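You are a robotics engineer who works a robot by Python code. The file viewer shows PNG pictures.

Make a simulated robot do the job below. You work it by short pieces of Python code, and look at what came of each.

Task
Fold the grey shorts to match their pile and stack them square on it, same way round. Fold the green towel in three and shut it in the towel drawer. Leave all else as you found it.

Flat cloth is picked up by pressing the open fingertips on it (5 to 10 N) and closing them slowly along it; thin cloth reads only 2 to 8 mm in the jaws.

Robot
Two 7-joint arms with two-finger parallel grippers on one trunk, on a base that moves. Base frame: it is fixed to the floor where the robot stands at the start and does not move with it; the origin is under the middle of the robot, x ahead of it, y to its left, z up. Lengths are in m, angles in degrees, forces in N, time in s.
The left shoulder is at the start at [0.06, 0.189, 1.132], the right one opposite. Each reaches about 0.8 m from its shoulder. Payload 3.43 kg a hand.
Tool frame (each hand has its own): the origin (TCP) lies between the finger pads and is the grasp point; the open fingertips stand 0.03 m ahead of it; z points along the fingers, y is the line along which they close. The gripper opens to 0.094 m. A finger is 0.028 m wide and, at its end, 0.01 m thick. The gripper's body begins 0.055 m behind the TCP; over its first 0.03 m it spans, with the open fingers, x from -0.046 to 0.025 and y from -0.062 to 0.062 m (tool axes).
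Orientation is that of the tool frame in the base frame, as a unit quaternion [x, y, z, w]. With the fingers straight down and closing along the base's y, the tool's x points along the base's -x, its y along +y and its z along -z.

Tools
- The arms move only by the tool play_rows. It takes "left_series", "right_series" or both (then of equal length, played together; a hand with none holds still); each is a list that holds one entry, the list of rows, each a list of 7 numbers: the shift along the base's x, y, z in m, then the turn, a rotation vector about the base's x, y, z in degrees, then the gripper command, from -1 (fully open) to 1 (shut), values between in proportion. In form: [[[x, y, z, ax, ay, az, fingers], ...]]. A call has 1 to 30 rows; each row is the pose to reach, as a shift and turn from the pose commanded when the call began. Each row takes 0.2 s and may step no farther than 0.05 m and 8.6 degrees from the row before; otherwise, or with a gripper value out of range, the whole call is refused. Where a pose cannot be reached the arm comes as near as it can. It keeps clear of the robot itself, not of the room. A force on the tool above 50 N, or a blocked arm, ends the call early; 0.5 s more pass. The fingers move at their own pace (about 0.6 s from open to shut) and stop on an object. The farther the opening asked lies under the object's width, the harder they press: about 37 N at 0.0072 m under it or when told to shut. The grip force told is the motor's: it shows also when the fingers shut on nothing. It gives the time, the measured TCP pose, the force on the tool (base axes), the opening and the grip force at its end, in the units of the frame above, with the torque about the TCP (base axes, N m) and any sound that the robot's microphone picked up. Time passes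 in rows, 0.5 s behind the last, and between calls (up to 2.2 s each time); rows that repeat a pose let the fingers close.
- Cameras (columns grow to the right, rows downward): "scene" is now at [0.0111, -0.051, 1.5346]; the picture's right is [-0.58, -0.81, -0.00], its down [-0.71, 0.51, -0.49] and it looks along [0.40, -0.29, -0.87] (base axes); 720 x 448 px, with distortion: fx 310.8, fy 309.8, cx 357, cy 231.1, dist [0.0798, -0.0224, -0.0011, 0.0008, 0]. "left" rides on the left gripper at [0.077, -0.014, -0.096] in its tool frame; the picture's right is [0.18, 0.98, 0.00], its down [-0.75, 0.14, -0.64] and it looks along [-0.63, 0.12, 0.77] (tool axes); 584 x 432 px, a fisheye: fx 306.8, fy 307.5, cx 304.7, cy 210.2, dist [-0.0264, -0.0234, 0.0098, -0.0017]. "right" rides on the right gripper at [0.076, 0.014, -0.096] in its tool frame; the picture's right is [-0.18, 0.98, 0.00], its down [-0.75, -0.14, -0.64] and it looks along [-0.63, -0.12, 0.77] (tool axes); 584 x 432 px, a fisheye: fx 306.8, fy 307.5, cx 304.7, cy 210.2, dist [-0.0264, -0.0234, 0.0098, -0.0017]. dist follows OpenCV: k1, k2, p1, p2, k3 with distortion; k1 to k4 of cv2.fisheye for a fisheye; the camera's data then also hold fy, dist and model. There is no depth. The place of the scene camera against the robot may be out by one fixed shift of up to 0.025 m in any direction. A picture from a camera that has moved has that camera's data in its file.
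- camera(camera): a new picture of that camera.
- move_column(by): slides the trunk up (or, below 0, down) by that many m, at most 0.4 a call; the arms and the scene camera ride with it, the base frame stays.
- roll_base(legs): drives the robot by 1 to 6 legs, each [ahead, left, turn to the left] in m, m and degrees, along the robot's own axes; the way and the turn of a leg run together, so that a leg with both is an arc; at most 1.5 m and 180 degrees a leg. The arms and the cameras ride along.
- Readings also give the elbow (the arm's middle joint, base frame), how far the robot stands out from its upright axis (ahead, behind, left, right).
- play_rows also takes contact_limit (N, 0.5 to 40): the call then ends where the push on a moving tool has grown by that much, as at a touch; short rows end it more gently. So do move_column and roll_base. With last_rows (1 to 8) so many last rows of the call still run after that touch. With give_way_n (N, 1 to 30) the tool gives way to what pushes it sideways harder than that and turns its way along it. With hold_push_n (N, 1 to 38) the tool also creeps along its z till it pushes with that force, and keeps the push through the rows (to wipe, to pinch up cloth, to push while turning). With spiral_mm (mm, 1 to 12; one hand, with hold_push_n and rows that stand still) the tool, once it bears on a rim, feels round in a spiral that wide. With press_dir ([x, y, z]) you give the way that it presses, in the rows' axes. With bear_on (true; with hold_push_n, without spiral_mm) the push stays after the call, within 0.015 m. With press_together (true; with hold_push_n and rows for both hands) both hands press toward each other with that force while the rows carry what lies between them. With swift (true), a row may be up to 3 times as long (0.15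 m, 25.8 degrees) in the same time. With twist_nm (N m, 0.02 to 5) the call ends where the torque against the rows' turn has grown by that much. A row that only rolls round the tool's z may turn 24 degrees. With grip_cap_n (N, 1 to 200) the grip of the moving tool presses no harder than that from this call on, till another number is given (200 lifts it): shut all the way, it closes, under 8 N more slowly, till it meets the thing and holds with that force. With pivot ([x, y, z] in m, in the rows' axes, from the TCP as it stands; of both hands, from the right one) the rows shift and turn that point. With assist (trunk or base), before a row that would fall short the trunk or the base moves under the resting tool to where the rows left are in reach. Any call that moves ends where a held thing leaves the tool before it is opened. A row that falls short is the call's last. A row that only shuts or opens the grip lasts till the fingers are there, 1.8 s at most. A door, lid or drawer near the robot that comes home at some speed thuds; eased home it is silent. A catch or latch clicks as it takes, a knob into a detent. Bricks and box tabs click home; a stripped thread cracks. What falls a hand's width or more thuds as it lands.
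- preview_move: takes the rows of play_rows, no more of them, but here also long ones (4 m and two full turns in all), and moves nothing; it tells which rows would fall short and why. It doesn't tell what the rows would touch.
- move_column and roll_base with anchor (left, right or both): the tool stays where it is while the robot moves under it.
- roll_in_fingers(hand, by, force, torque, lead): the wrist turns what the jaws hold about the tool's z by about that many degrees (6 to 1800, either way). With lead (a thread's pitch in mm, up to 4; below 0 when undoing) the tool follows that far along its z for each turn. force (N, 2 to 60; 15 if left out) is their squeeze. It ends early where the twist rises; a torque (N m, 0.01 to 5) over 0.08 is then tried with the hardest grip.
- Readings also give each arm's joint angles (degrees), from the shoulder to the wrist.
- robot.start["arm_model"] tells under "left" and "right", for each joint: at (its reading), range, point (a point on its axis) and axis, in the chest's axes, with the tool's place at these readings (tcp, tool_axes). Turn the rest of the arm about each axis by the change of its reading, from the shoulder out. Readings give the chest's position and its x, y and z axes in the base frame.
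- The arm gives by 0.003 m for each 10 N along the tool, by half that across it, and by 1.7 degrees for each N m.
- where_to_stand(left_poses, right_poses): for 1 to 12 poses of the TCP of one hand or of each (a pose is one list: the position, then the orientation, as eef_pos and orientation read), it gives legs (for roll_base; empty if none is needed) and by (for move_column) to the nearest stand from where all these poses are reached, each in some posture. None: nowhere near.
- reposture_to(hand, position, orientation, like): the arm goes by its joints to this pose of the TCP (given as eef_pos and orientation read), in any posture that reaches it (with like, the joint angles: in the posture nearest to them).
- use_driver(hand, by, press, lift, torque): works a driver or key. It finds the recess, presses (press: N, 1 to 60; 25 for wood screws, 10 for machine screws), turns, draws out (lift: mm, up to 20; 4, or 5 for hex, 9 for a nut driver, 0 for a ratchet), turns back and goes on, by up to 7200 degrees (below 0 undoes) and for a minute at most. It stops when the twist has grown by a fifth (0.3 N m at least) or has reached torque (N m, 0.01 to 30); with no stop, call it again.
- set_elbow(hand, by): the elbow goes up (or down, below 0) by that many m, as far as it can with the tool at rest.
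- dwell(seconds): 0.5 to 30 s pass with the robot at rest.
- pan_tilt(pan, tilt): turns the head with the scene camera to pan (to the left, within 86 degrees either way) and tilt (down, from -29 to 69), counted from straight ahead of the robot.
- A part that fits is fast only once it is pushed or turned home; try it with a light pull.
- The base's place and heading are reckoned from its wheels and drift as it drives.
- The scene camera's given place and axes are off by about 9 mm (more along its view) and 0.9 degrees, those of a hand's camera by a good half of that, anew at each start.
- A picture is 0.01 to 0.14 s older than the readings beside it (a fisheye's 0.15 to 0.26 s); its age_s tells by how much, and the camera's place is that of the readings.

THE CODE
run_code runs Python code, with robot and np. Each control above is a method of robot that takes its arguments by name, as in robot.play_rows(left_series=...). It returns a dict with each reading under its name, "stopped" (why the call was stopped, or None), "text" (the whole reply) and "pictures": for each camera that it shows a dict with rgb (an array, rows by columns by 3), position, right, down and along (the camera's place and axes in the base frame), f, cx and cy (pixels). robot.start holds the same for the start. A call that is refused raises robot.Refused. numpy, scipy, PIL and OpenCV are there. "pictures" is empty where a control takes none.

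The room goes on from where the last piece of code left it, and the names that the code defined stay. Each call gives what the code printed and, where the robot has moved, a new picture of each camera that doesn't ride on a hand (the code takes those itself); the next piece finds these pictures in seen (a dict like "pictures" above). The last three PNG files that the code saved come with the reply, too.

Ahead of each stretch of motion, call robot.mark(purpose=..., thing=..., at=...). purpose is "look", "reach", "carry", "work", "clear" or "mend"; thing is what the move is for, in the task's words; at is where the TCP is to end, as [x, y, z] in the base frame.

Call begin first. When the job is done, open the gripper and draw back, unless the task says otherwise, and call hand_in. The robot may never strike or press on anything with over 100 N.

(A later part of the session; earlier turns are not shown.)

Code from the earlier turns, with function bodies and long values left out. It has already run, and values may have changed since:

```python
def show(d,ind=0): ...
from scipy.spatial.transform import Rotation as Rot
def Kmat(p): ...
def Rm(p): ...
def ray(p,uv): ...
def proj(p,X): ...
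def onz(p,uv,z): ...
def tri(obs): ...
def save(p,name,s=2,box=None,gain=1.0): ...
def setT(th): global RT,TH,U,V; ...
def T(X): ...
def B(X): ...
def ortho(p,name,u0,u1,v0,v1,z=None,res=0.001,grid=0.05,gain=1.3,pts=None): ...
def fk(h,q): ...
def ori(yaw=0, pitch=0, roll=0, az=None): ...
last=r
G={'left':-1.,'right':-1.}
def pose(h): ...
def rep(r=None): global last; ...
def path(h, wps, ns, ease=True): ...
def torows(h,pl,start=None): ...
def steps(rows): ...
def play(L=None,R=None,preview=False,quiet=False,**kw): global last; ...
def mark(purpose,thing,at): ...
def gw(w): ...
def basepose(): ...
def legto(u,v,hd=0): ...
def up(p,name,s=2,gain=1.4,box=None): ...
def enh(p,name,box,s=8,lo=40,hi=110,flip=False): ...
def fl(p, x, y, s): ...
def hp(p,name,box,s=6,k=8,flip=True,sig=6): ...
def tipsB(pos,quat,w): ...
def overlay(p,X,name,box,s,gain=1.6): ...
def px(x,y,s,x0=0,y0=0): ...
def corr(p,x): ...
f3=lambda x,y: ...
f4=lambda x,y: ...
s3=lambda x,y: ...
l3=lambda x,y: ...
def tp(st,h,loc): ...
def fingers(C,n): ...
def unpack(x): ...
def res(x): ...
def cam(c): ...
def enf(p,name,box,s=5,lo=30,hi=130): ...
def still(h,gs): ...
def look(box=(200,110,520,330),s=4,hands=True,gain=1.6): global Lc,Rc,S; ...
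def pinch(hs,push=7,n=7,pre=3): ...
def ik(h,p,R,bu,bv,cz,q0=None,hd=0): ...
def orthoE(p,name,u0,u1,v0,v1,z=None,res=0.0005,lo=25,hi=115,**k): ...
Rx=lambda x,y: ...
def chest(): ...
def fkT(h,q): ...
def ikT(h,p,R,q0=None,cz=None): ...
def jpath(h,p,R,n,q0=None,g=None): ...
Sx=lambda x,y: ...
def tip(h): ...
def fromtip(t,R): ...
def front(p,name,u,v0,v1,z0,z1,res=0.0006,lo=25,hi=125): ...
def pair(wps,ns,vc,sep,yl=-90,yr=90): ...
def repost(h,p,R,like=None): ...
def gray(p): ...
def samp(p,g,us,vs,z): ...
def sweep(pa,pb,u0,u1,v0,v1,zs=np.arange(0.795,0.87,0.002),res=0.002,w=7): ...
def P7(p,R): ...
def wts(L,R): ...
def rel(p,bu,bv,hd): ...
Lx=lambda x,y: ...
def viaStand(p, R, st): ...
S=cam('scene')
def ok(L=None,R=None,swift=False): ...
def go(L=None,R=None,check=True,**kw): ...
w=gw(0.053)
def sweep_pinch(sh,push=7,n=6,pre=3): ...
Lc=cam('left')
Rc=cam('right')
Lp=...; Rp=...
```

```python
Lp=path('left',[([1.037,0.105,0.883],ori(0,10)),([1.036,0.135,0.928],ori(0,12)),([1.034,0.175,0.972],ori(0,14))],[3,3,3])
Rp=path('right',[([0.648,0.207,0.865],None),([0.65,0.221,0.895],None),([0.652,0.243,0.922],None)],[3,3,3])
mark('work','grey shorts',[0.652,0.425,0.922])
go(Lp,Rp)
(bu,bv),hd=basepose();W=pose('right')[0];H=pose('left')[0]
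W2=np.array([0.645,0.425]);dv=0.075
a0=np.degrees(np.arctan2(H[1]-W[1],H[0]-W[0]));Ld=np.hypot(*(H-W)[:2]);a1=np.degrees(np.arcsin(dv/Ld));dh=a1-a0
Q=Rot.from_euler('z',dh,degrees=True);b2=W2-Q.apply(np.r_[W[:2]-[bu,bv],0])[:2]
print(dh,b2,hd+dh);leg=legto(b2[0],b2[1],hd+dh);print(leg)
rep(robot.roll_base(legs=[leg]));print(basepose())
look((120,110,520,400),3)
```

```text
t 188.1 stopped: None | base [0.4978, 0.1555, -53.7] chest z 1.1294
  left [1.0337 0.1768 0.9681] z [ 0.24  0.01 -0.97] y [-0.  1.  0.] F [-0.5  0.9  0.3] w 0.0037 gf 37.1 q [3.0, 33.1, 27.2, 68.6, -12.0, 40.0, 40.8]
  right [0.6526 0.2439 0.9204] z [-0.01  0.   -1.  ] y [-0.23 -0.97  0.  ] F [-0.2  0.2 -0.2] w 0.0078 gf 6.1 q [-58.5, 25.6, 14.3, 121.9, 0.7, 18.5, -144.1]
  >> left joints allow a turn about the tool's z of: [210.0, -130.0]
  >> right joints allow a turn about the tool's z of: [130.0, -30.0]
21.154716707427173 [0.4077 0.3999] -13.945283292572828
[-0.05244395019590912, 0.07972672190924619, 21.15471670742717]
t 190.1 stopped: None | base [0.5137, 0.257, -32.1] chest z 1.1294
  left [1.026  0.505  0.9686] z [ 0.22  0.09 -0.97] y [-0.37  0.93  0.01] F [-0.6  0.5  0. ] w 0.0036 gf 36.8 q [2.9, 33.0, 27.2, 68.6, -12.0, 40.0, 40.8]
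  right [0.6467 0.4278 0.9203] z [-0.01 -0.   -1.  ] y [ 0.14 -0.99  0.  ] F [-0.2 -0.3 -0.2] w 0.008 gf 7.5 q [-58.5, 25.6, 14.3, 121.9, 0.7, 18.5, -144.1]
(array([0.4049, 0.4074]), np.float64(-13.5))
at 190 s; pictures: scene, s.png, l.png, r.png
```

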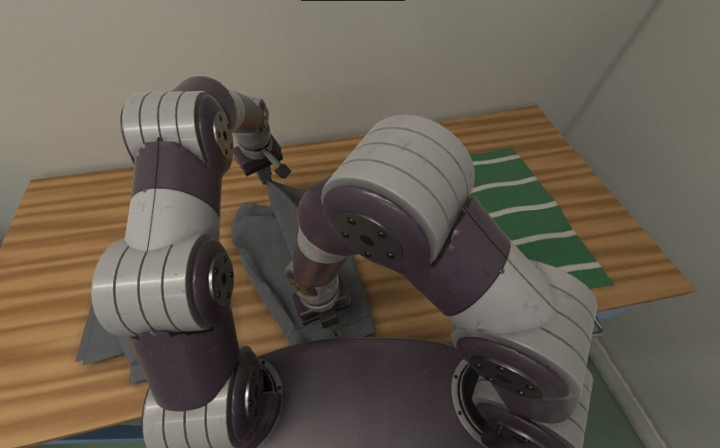

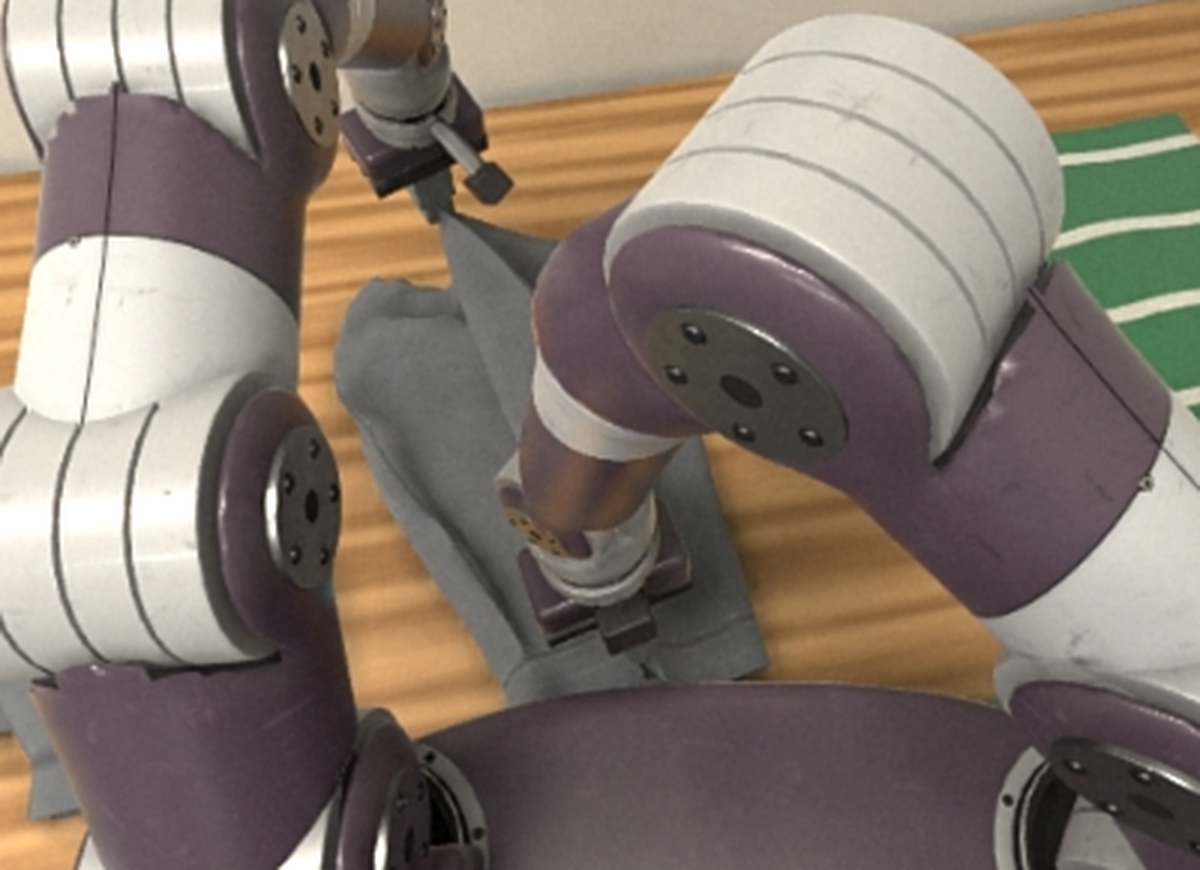

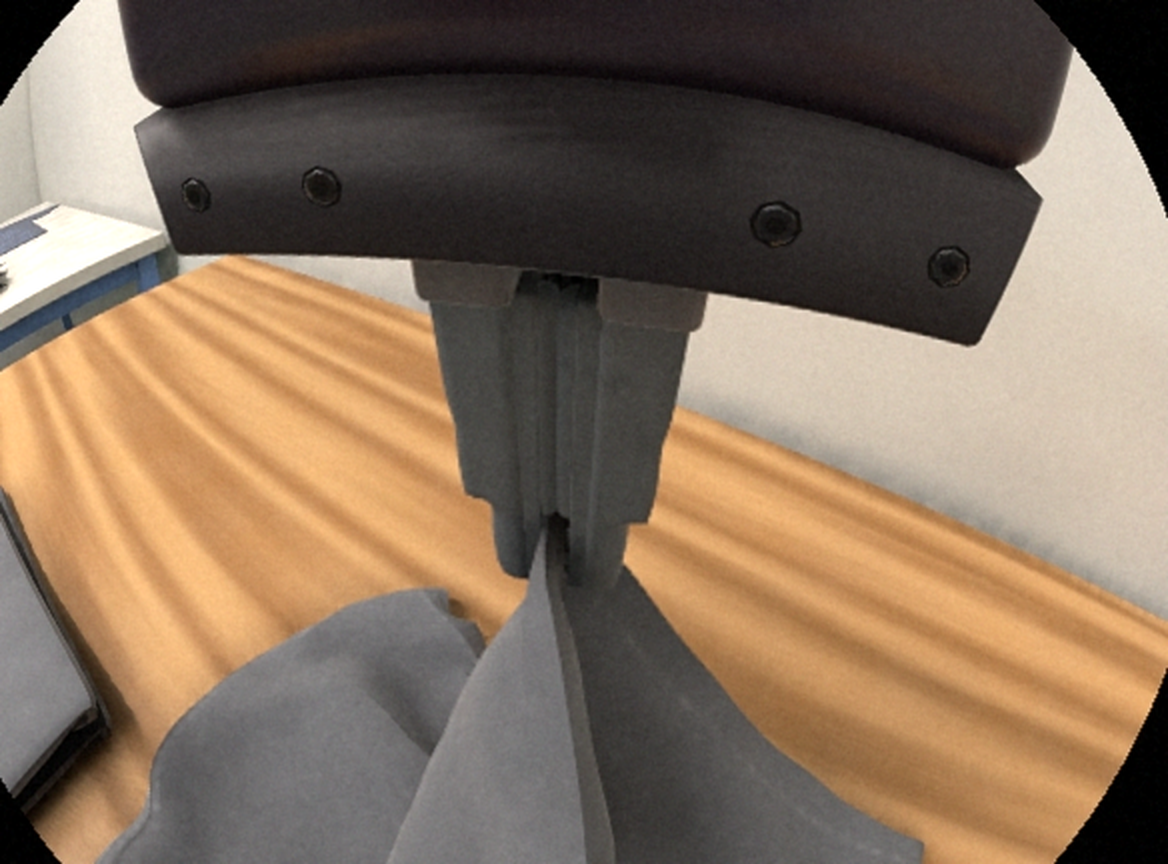

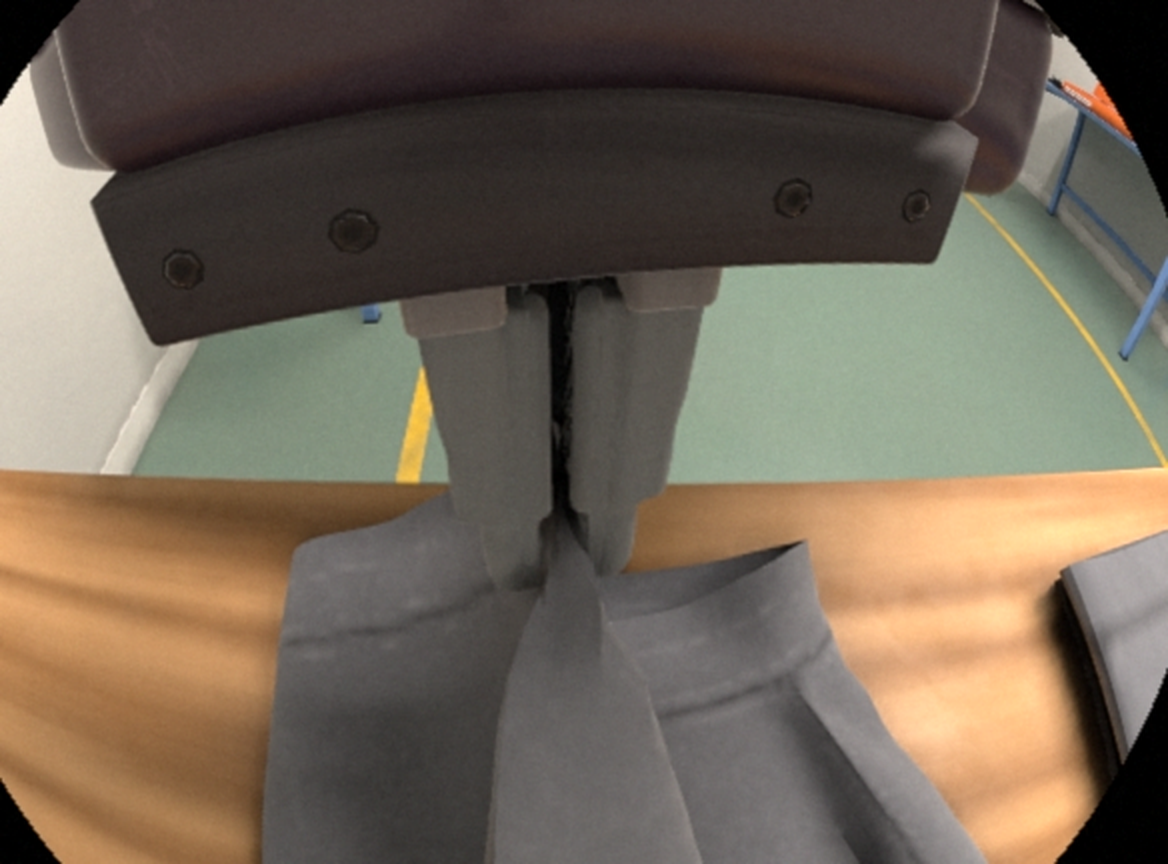

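```python
S20,L20,R20=S,Lc,Rc
orthoE(Rc,'a.png',0.55,0.78,0.28,0.70,z=0.81,res=0.0004,lo=40,hi=160);
orthoE(Lc,'b.png',0.88,1.14,0.35,0.74,z=0.815,res=0.0004,lo=40,hi=160);
orthoE(S,'c.png',0.55,1.15,0.2,0.75,z=0.81,res=0.0007,lo=30,hi=120);
```

```text
at 190 s; pictures: a.png, b.png, c.png
```

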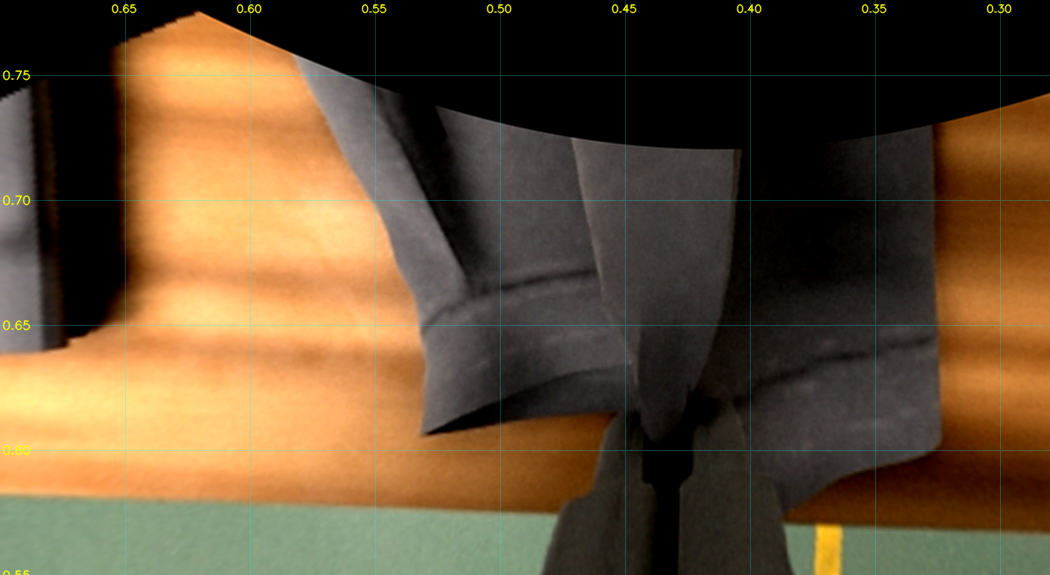

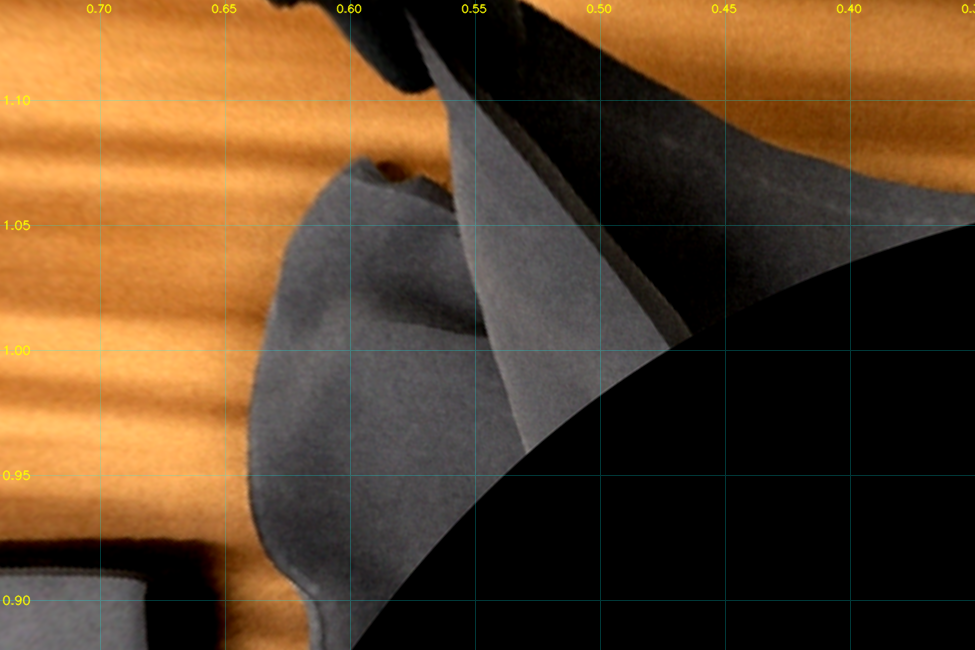

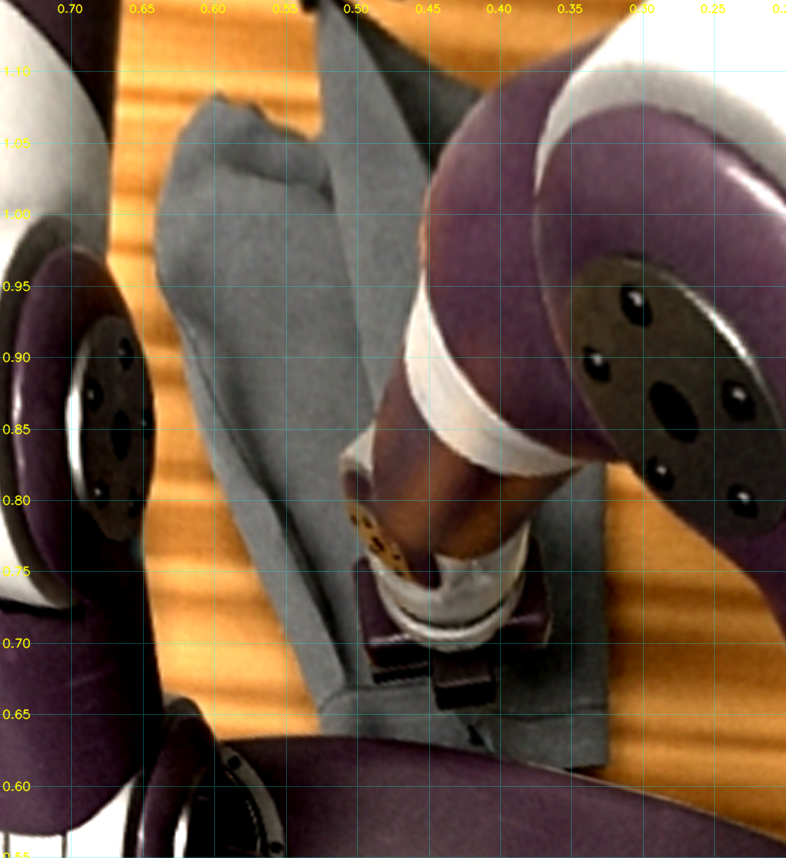

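```python
RH=ori(10,12,-22);tH=np.array([1.036,0.606,0.832])
Lp=path('left',[([1.028,0.565,0.925],ori(15,13,-10)),(tH-RH.apply([0,0,0.03]),RH)],[4,5])
Rp=path('right',[([0.64,0.468,0.893],ori(190)),([0.634,0.497,0.85],ori(190))],[4,5])
print(ok(Lp,Rp))
```

```text
NOT OK [(np.float64(0.0196), np.float64(3.39)), (np.float64(0.0133), np.float64(0.45))] right hand would fall short: row 4, 5, 6, 7, 8, 9 (row 4: the arm would meet the robot's body; short by 0.011 m and 0.0 degrees; no clear posture reaches the last pose from here; it does with the base -0.071 m ahead and 0.071 to the left; it does with the tool turned by [2.0, 15.0, 0.0] degrees about the base axes; with assist the robot looks for a place from which the rows are in reach)
False
at 190 s; pictures: scene
```

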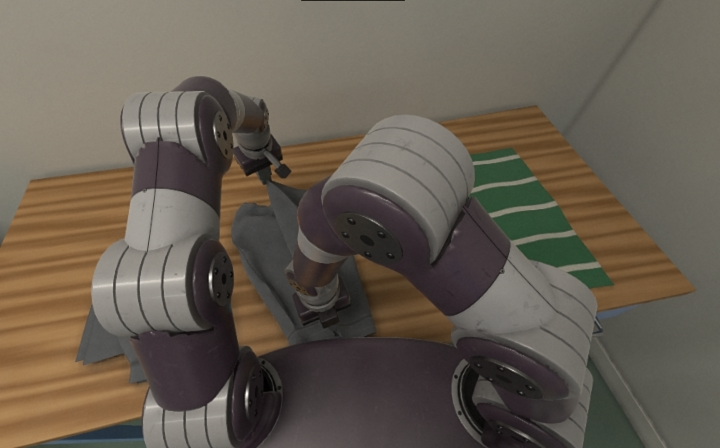

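```python
mark('work','grey shorts',[0.634,0.497,0.85])
rep(robot.roll_base(legs=[legto(0.382,0.49,0)],anchor='both'));print(basepose())
RH=ori(10,16,-20)
Lp=path('left',[([1.026,0.565,0.925],ori(15,15,-10)),(tH-RH.apply([0,0,0.03]),RH)],[4,5])
Rp=path('right',[([0.64,0.468,0.893],ori(190)),([0.634,0.497,0.85],ori(190))],[4,5])
go(Lp,Rp)
look((120,110,520,400),3)
```

```text
t 192.1 stopped: None | base [0.5219, 0.3207, -21.0] chest z 1.1294
  left [1.0256 0.5022 0.9682] z [ 0.22  0.09 -0.97] y [-0.37  0.93  0.01] F [-1.   0.4  0.3] w 0.0036 gf 37.5 q [-15.8, 52.3, 15.5, 47.9, -11.3, 54.2, 45.8]
  right [0.6468 0.426  0.9203] z [-0.01 -0.   -1.  ] y [ 0.14 -0.99  0.  ] F [ 0.1 -0.2 -0.3] w 0.008 gf 7.2 q [-38.7, 17.9, 19.1, 133.4, 1.4, 10.2, -153.6]
  >> cut short: leg 1
(array([0.3924, 0.4704]), np.float64(-2.3999999999999986))
t 194.3 stopped: None | base [0.5219, 0.3205, -21.0] chest z 1.1295
  left [1.027  0.6147 0.8587] z [ 0.31 -0.29 -0.9 ] y [-0.07  0.94 -0.33] F [-1.1  0.5  0.7] w 0.0036 gf 37.1 q [4.8, 50.6, 32.9, 52.1, 36.0, 30.8, -24.0]
  right [0.6341 0.4972 0.8502] z [-0. -0. -1.] y [ 0.17 -0.99  0.  ] F [ 0.  -0.4  0. ] w 0.0082 gf 6.4 q [-52.0, 33.0, 22.8, 120.5, -1.4, 3.9, -139.3]
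  >> left joints allow a turn about the tool's z of: [160.0, -200.0]
  >> right joints allow a turn about the tool's z of: [130.0, -120.0]
at 194 s; pictures: scene, s.png, l.png, r.png
```

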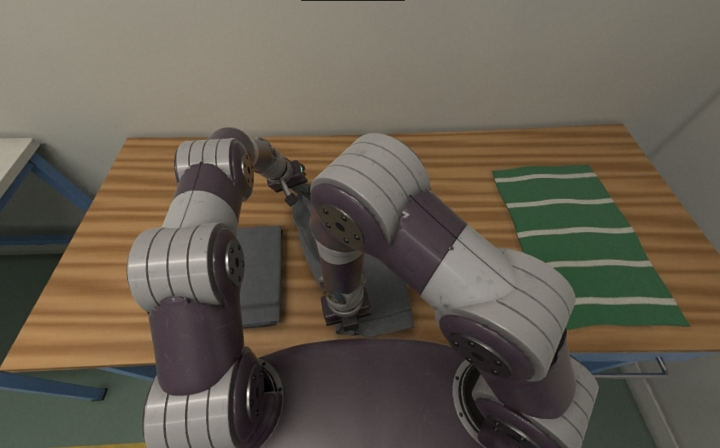

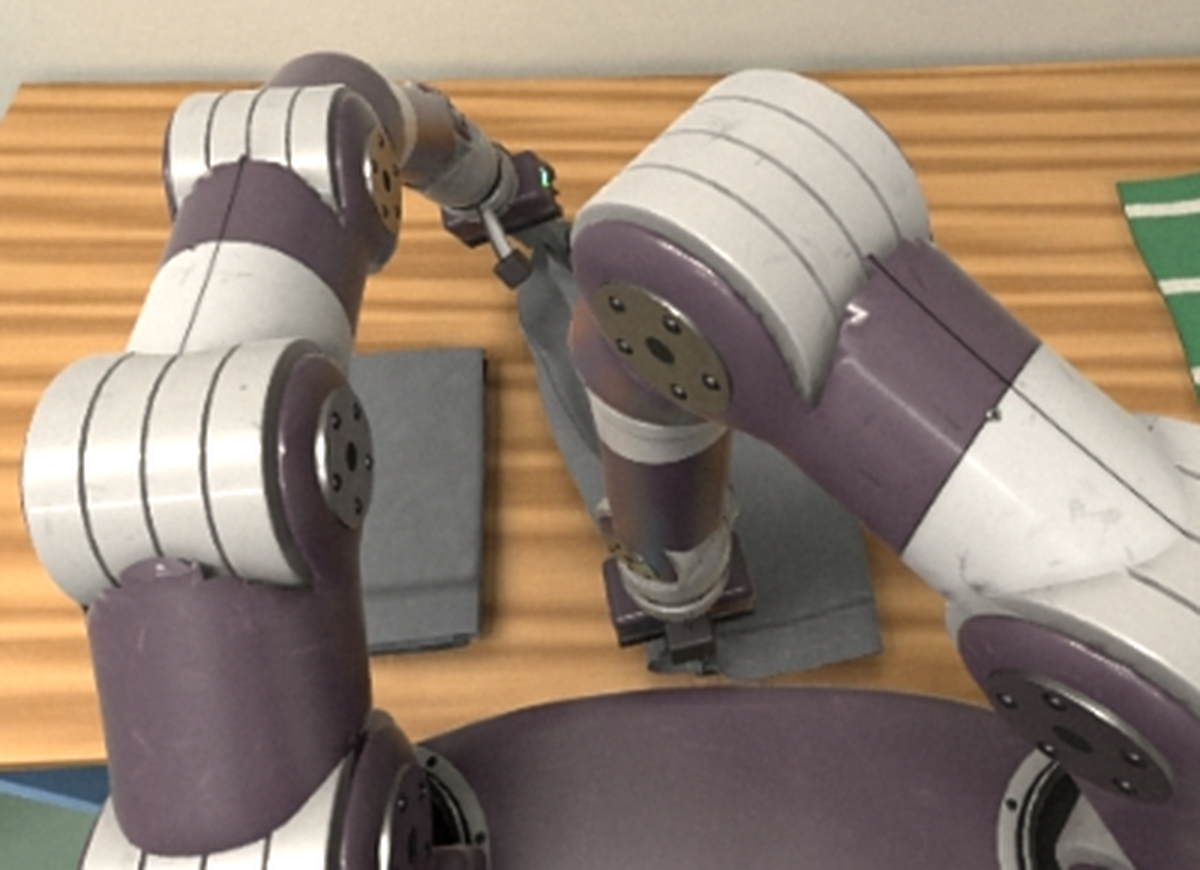

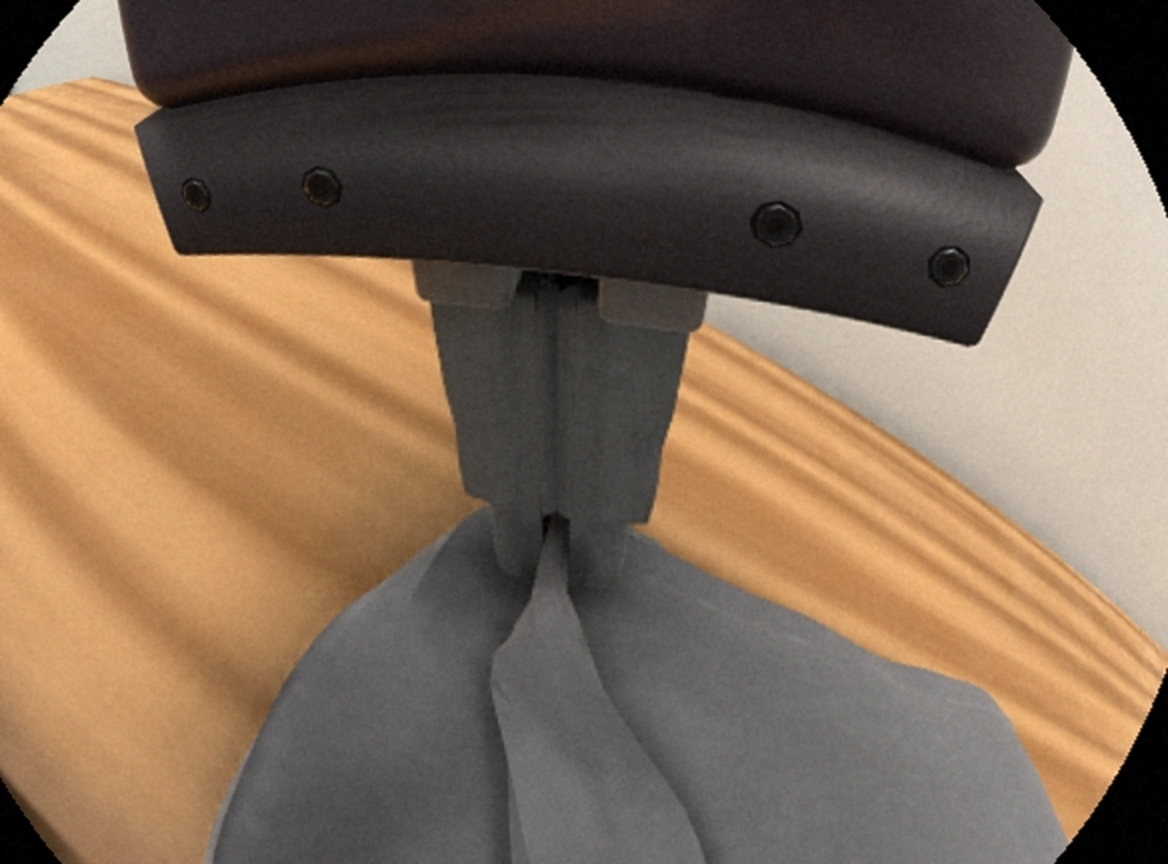

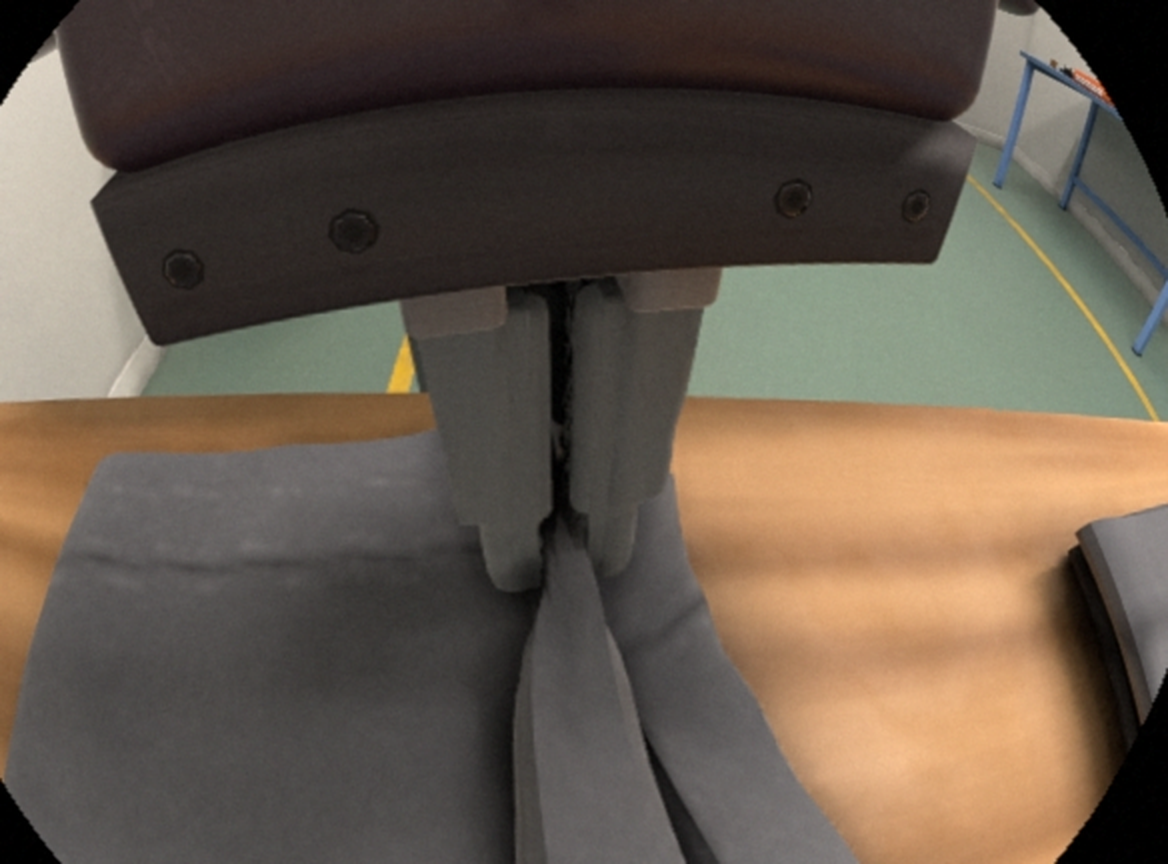

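```python
S21,L21,R21=S,Lc,Rc
enh(S,'a.png',(270,170,400,340),6,30,120)
enf(Lc,'b.png',(90,230,560,432),2.8,50,140)
enf(Rc,'c.png',(150,200,450,432),4,30,130)
```

```text
at 194 s; pictures: a.png, b.png, c.png
```

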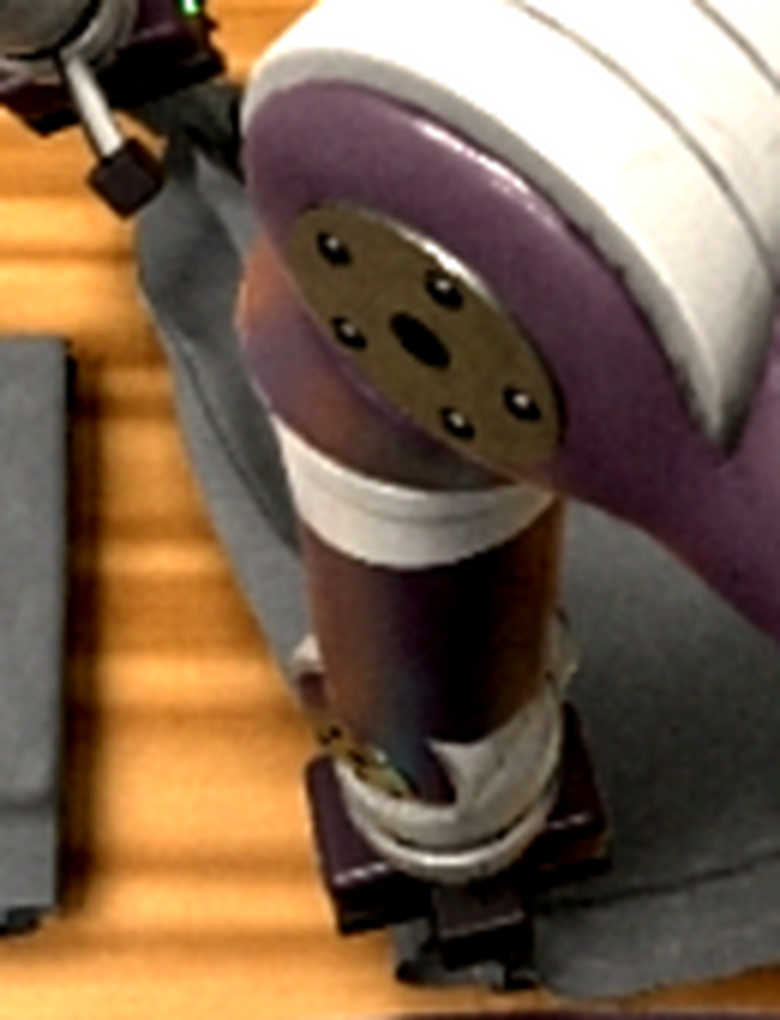

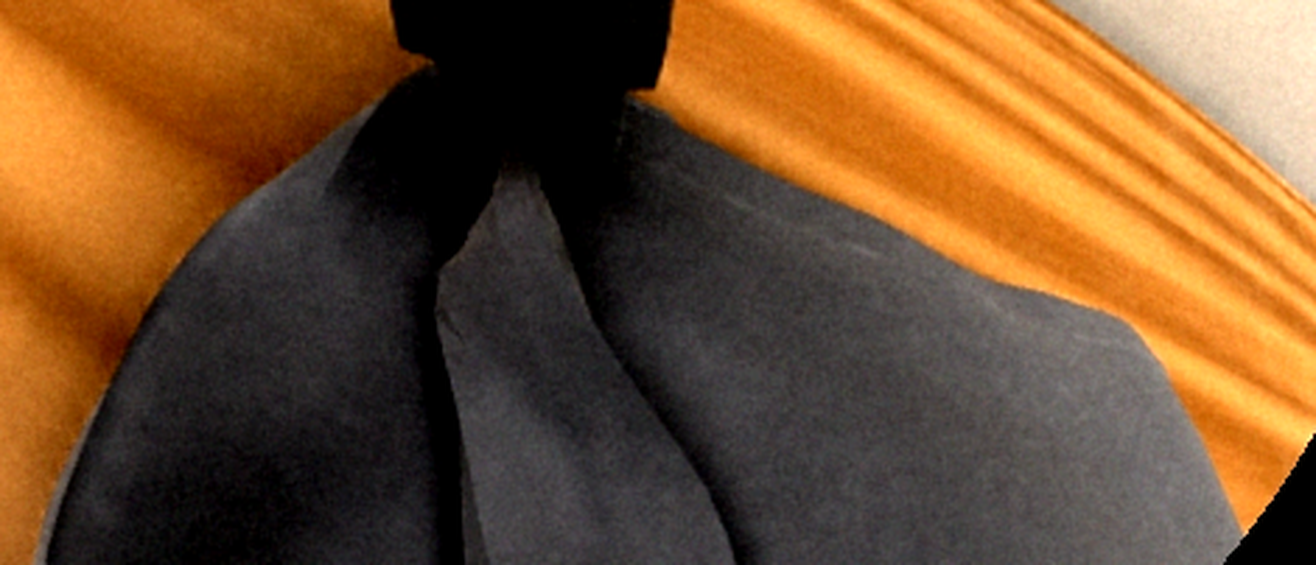

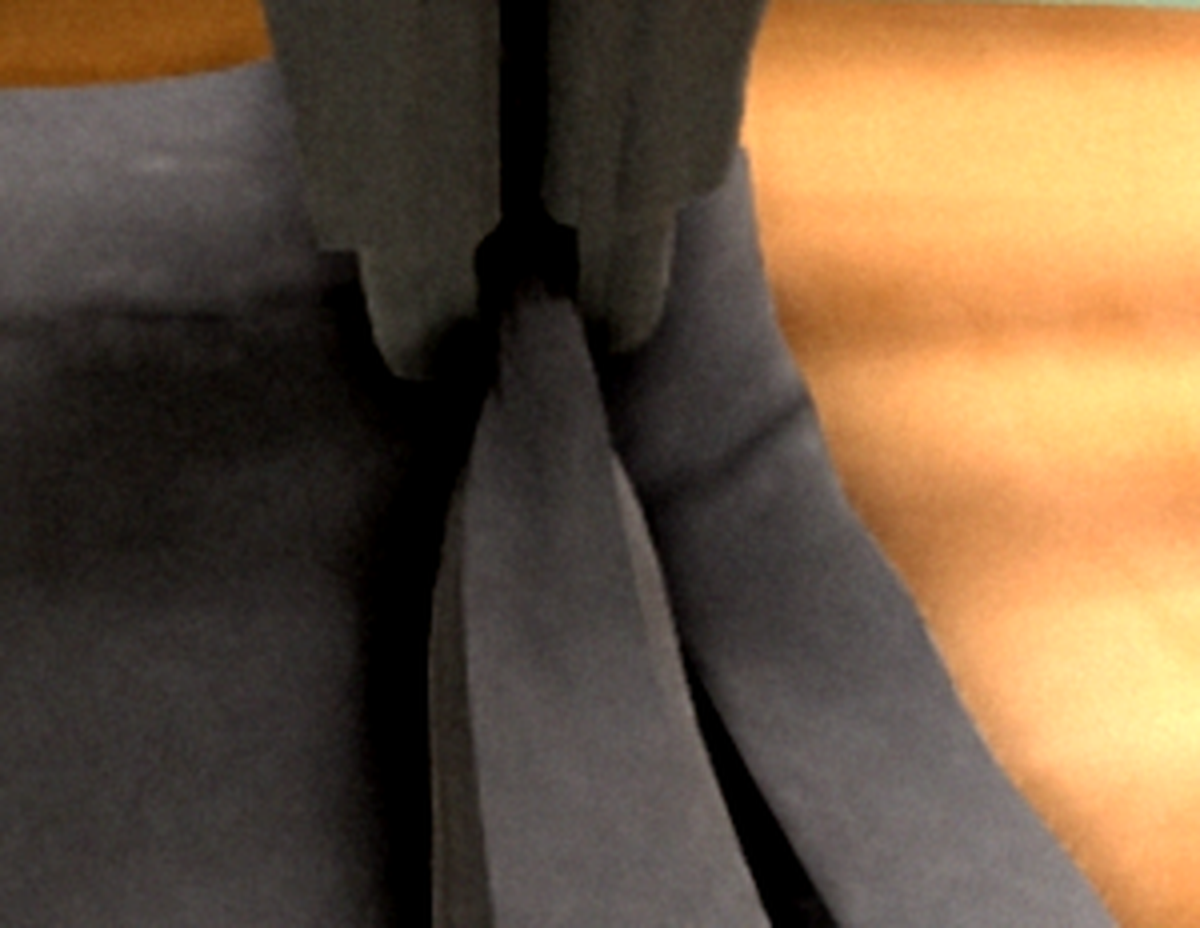

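```python
pl,Rl=pose('left');pr,Rr=pose('right')
Lp=path('left',[(pl+[0,0.008,0.002],None,gw(0.025)),(pl+[0,0.045,0.006],None,gw(0.035)),(pl+[-0.01,0.08,0.05],ori(5,14,-10),gw(0.06)),([0.93,0.80,0.97],ori(-30,8,az=0))],[2,3,2,5])
Rp=path('right',[(pr+[0,0.008,0.003],None,gw(0.025)),(pr+[0.002,0.034,0.008],None,gw(0.03)),(pr+[0.03,0.03,0.055],ori(185),gw(0.06)),([0.76,0.36,0.95],ori(145))],[2,3,2,5])
print(ok(Lp,Rp))
```

```text
NOT OK [(np.float64(0.0345), np.float64(7.21)), (np.float64(0.0571), np.float64(8.0))] every row is in reach
False
at 194 s; pictures: scene
```

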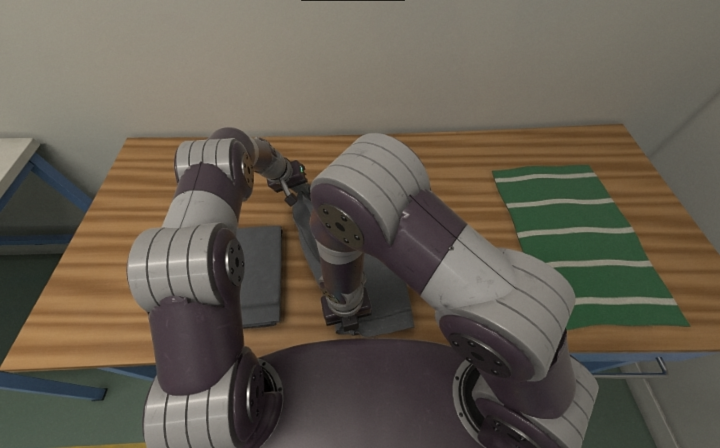

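```python
Lp=path('left',[(pl+[0,0.008,0.002],None,gw(0.025)),(pl+[0,0.045,0.006],None,gw(0.035)),(pl+[-0.01,0.08,0.05],ori(5,14,-10),gw(0.06)),([0.89,0.72,0.95],ori(-85,0),gw(0.08))],[2,3,2,12])
Rp=path('right',[(pr+[0,0.008,0.003],None,gw(0.025)),(pr+[0.002,0.034,0.008],None,gw(0.03)),(pr+[0.03,0.03,0.055],ori(185),gw(0.06)),([0.87,0.26,0.95],ori(90),gw(0.08))],[2,3,2,12])
mark('clear','grey shorts',[0.89,0.72,0.95])
go(Lp,Rp)
S=cam('scene');Lc=cam('left');Rc=cam('right');S22,L22,R22=S,Lc,Rc
orthoE(S,'a.png',0.55,1.15,0.22,0.75,z=0.815,res=0.00055,lo=30,hi=120);
up(Lc,'l.png',2,1.6);up(Rc,'r.png',2,1.6)
```

```text
t 199.3 stopped: None | base [0.5219, 0.3205, -21.0] chest z 1.1294
  left [0.8896 0.7203 0.9502] z [-0.01 -0.   -1.  ] y [ 1.    0.08 -0.01] F [-0.5  0.7  0.5] w 0.0796 gf 0.2 q [11.4, 23.0, 37.0, 75.5, 0.0, 44.7, -93.9]
  right [0.8698 0.259  0.9496] z [ 0.01 -0.01 -1.  ] y [-1.   -0.   -0.01] F [-0.4 -0.3  0.1] w 0.0806 gf 0.1 q [-0.4, 35.9, 8.5, 97.6, -0.7, 37.6, -91.9]
  >> left joints allow a turn about the tool's z of: [70.0, -260.0]
  >> right joints allow a turn about the tool's z of: [260.0, -80.0]
at 199 s; pictures: scene, a.png, l.png, r.png
```

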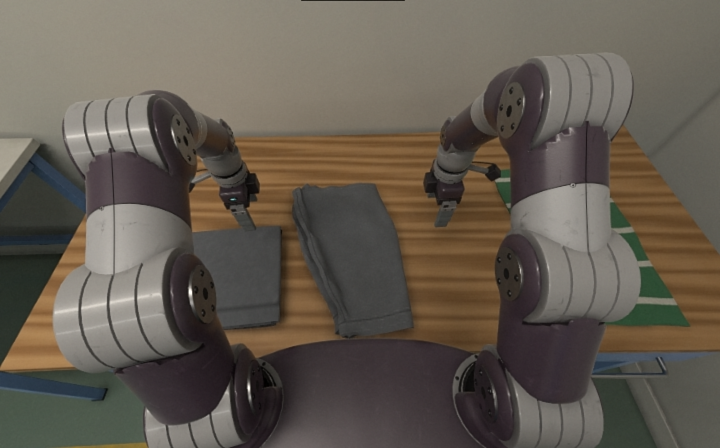

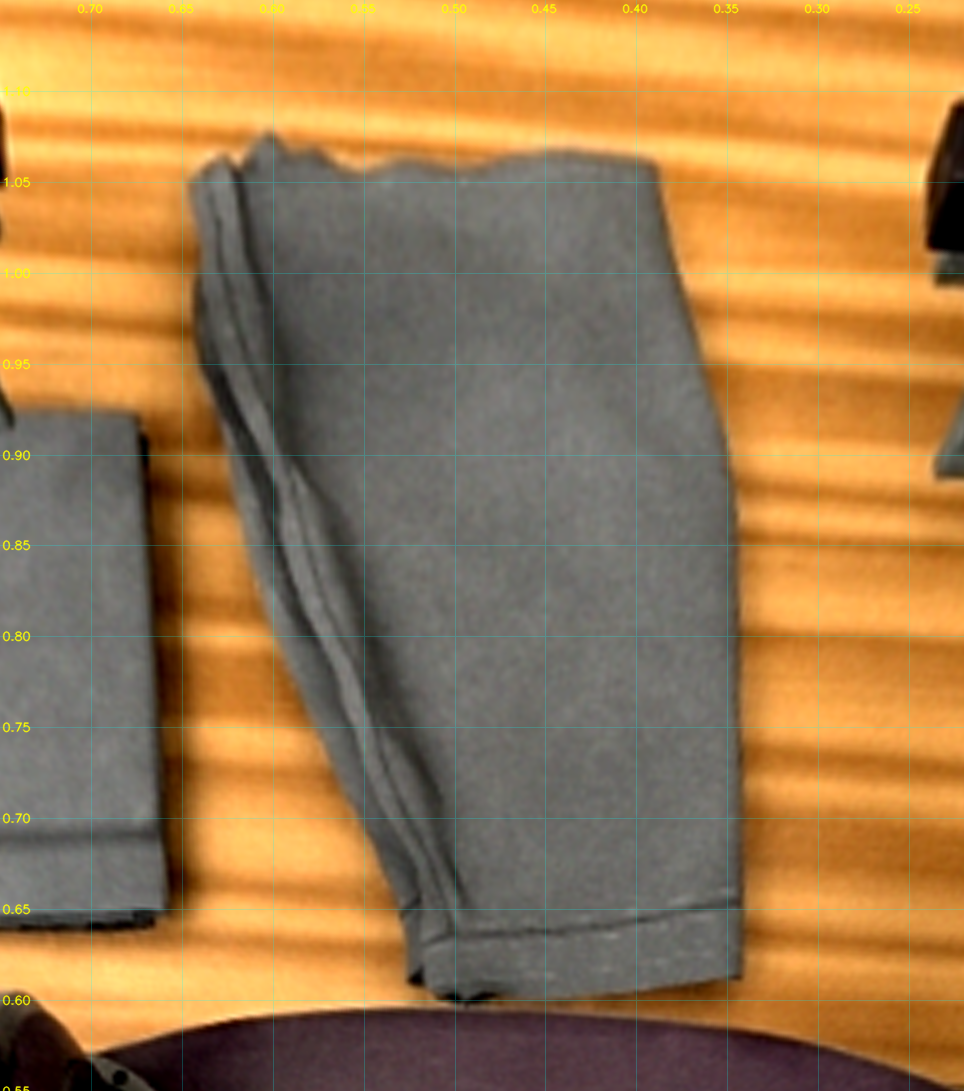

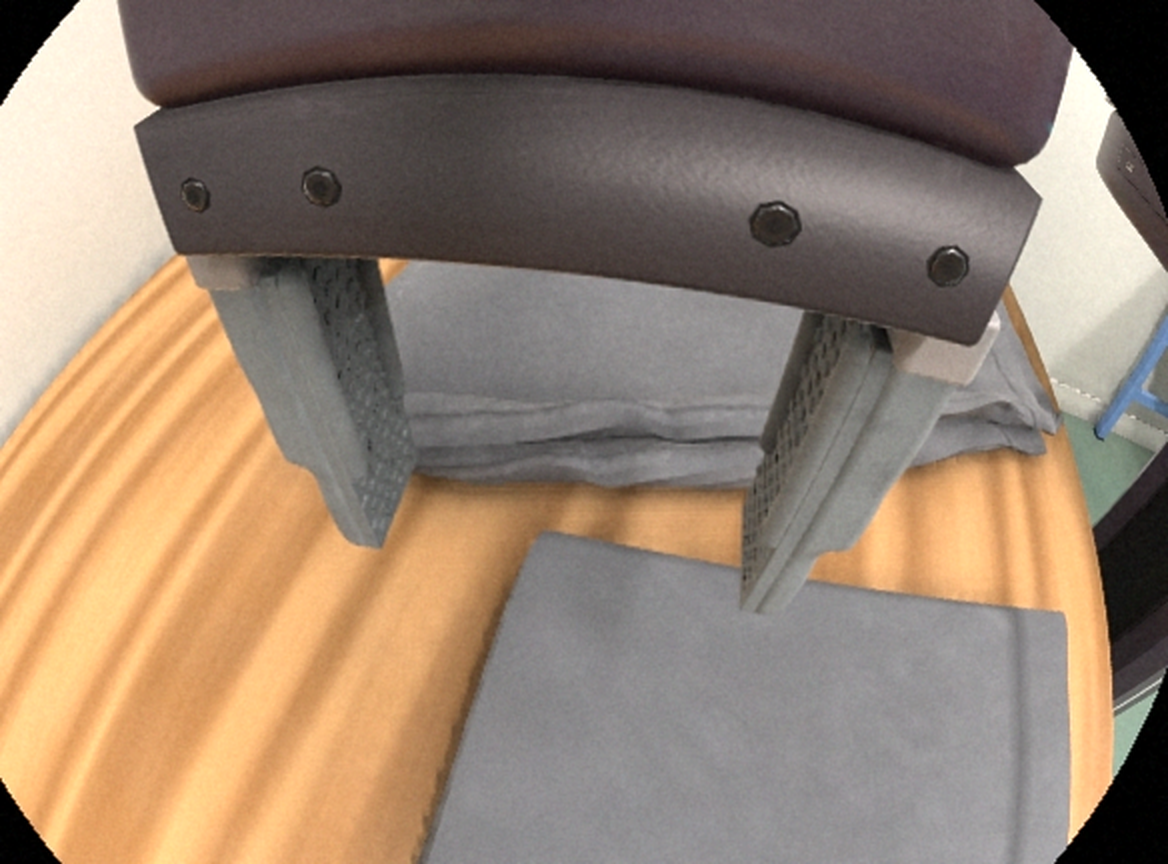

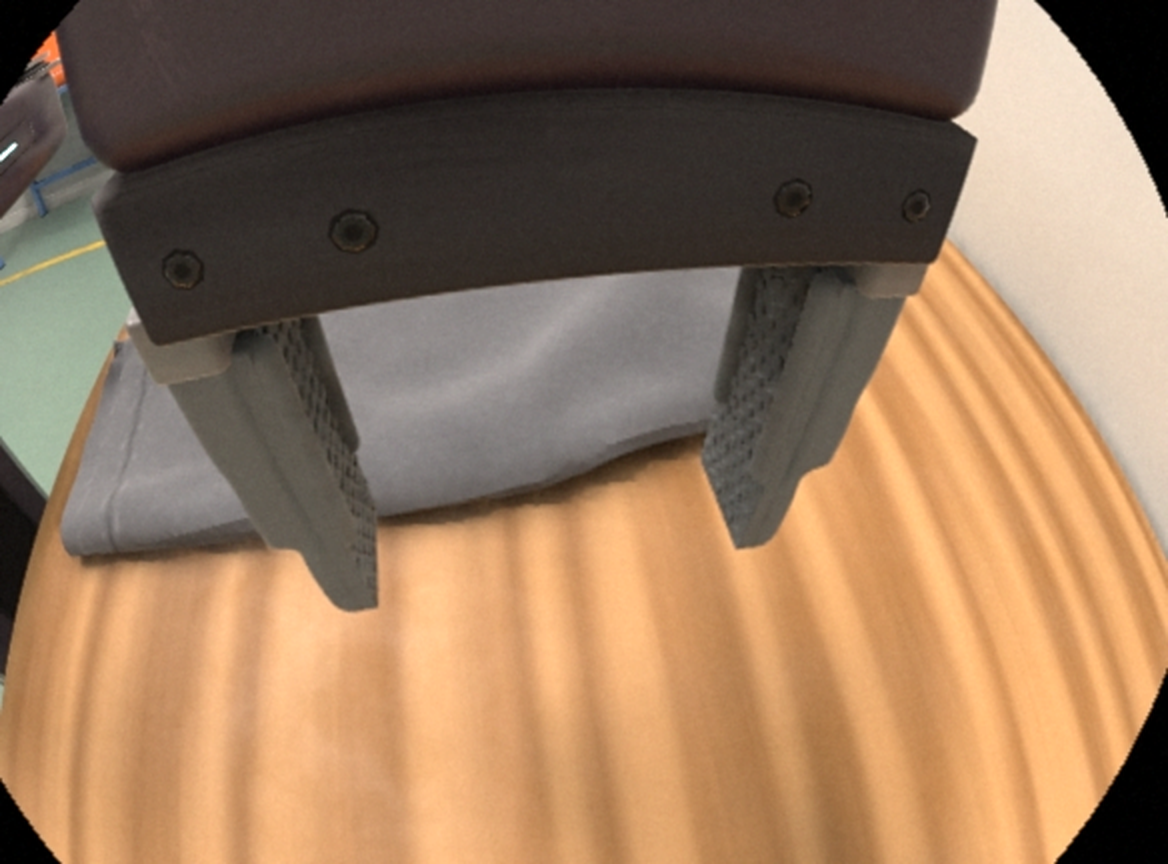

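```python
import inspect
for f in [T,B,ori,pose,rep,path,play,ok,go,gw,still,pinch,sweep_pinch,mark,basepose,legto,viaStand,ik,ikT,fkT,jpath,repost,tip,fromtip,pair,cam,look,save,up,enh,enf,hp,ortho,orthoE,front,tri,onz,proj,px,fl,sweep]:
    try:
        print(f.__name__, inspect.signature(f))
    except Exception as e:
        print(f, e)
print(G, last.keys())
print(basepose())
S=cam('scene')
save(S['rgb'],'s.png') if False else None
```

```text
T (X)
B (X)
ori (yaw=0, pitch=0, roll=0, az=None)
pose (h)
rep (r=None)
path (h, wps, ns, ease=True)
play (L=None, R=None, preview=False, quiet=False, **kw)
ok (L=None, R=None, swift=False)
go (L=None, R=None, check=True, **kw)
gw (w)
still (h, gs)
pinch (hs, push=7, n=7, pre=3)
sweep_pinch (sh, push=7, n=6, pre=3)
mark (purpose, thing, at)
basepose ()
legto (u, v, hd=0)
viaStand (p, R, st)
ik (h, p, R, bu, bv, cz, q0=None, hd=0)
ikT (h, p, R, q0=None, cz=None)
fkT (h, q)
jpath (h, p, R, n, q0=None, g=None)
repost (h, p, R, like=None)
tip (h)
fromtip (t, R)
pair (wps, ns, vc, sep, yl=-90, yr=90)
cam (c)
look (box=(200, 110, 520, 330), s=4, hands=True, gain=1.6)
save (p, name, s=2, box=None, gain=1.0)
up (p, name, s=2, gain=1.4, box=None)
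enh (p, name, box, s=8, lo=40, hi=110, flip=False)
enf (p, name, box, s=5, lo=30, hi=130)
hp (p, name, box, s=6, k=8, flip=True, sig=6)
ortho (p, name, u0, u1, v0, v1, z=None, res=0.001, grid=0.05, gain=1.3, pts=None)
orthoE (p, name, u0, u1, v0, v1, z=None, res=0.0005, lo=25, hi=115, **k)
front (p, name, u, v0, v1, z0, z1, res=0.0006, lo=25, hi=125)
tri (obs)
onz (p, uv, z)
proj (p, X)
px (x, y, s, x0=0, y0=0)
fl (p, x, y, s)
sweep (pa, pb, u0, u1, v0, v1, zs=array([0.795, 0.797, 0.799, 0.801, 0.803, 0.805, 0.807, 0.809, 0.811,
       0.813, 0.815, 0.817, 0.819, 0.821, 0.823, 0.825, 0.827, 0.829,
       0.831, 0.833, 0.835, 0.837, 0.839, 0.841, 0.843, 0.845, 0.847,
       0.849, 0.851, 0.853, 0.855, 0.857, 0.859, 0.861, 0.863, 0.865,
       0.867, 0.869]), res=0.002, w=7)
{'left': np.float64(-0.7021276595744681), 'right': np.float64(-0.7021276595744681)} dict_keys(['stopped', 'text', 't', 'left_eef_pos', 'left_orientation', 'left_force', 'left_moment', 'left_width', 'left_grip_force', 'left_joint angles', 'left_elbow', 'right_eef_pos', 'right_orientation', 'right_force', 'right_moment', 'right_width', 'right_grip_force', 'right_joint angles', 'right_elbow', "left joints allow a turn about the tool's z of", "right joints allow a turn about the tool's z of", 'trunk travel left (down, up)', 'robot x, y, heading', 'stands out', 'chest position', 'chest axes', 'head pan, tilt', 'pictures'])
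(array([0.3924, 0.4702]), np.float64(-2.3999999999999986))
at 199 s; pictures: none, as the robot has not moved
```

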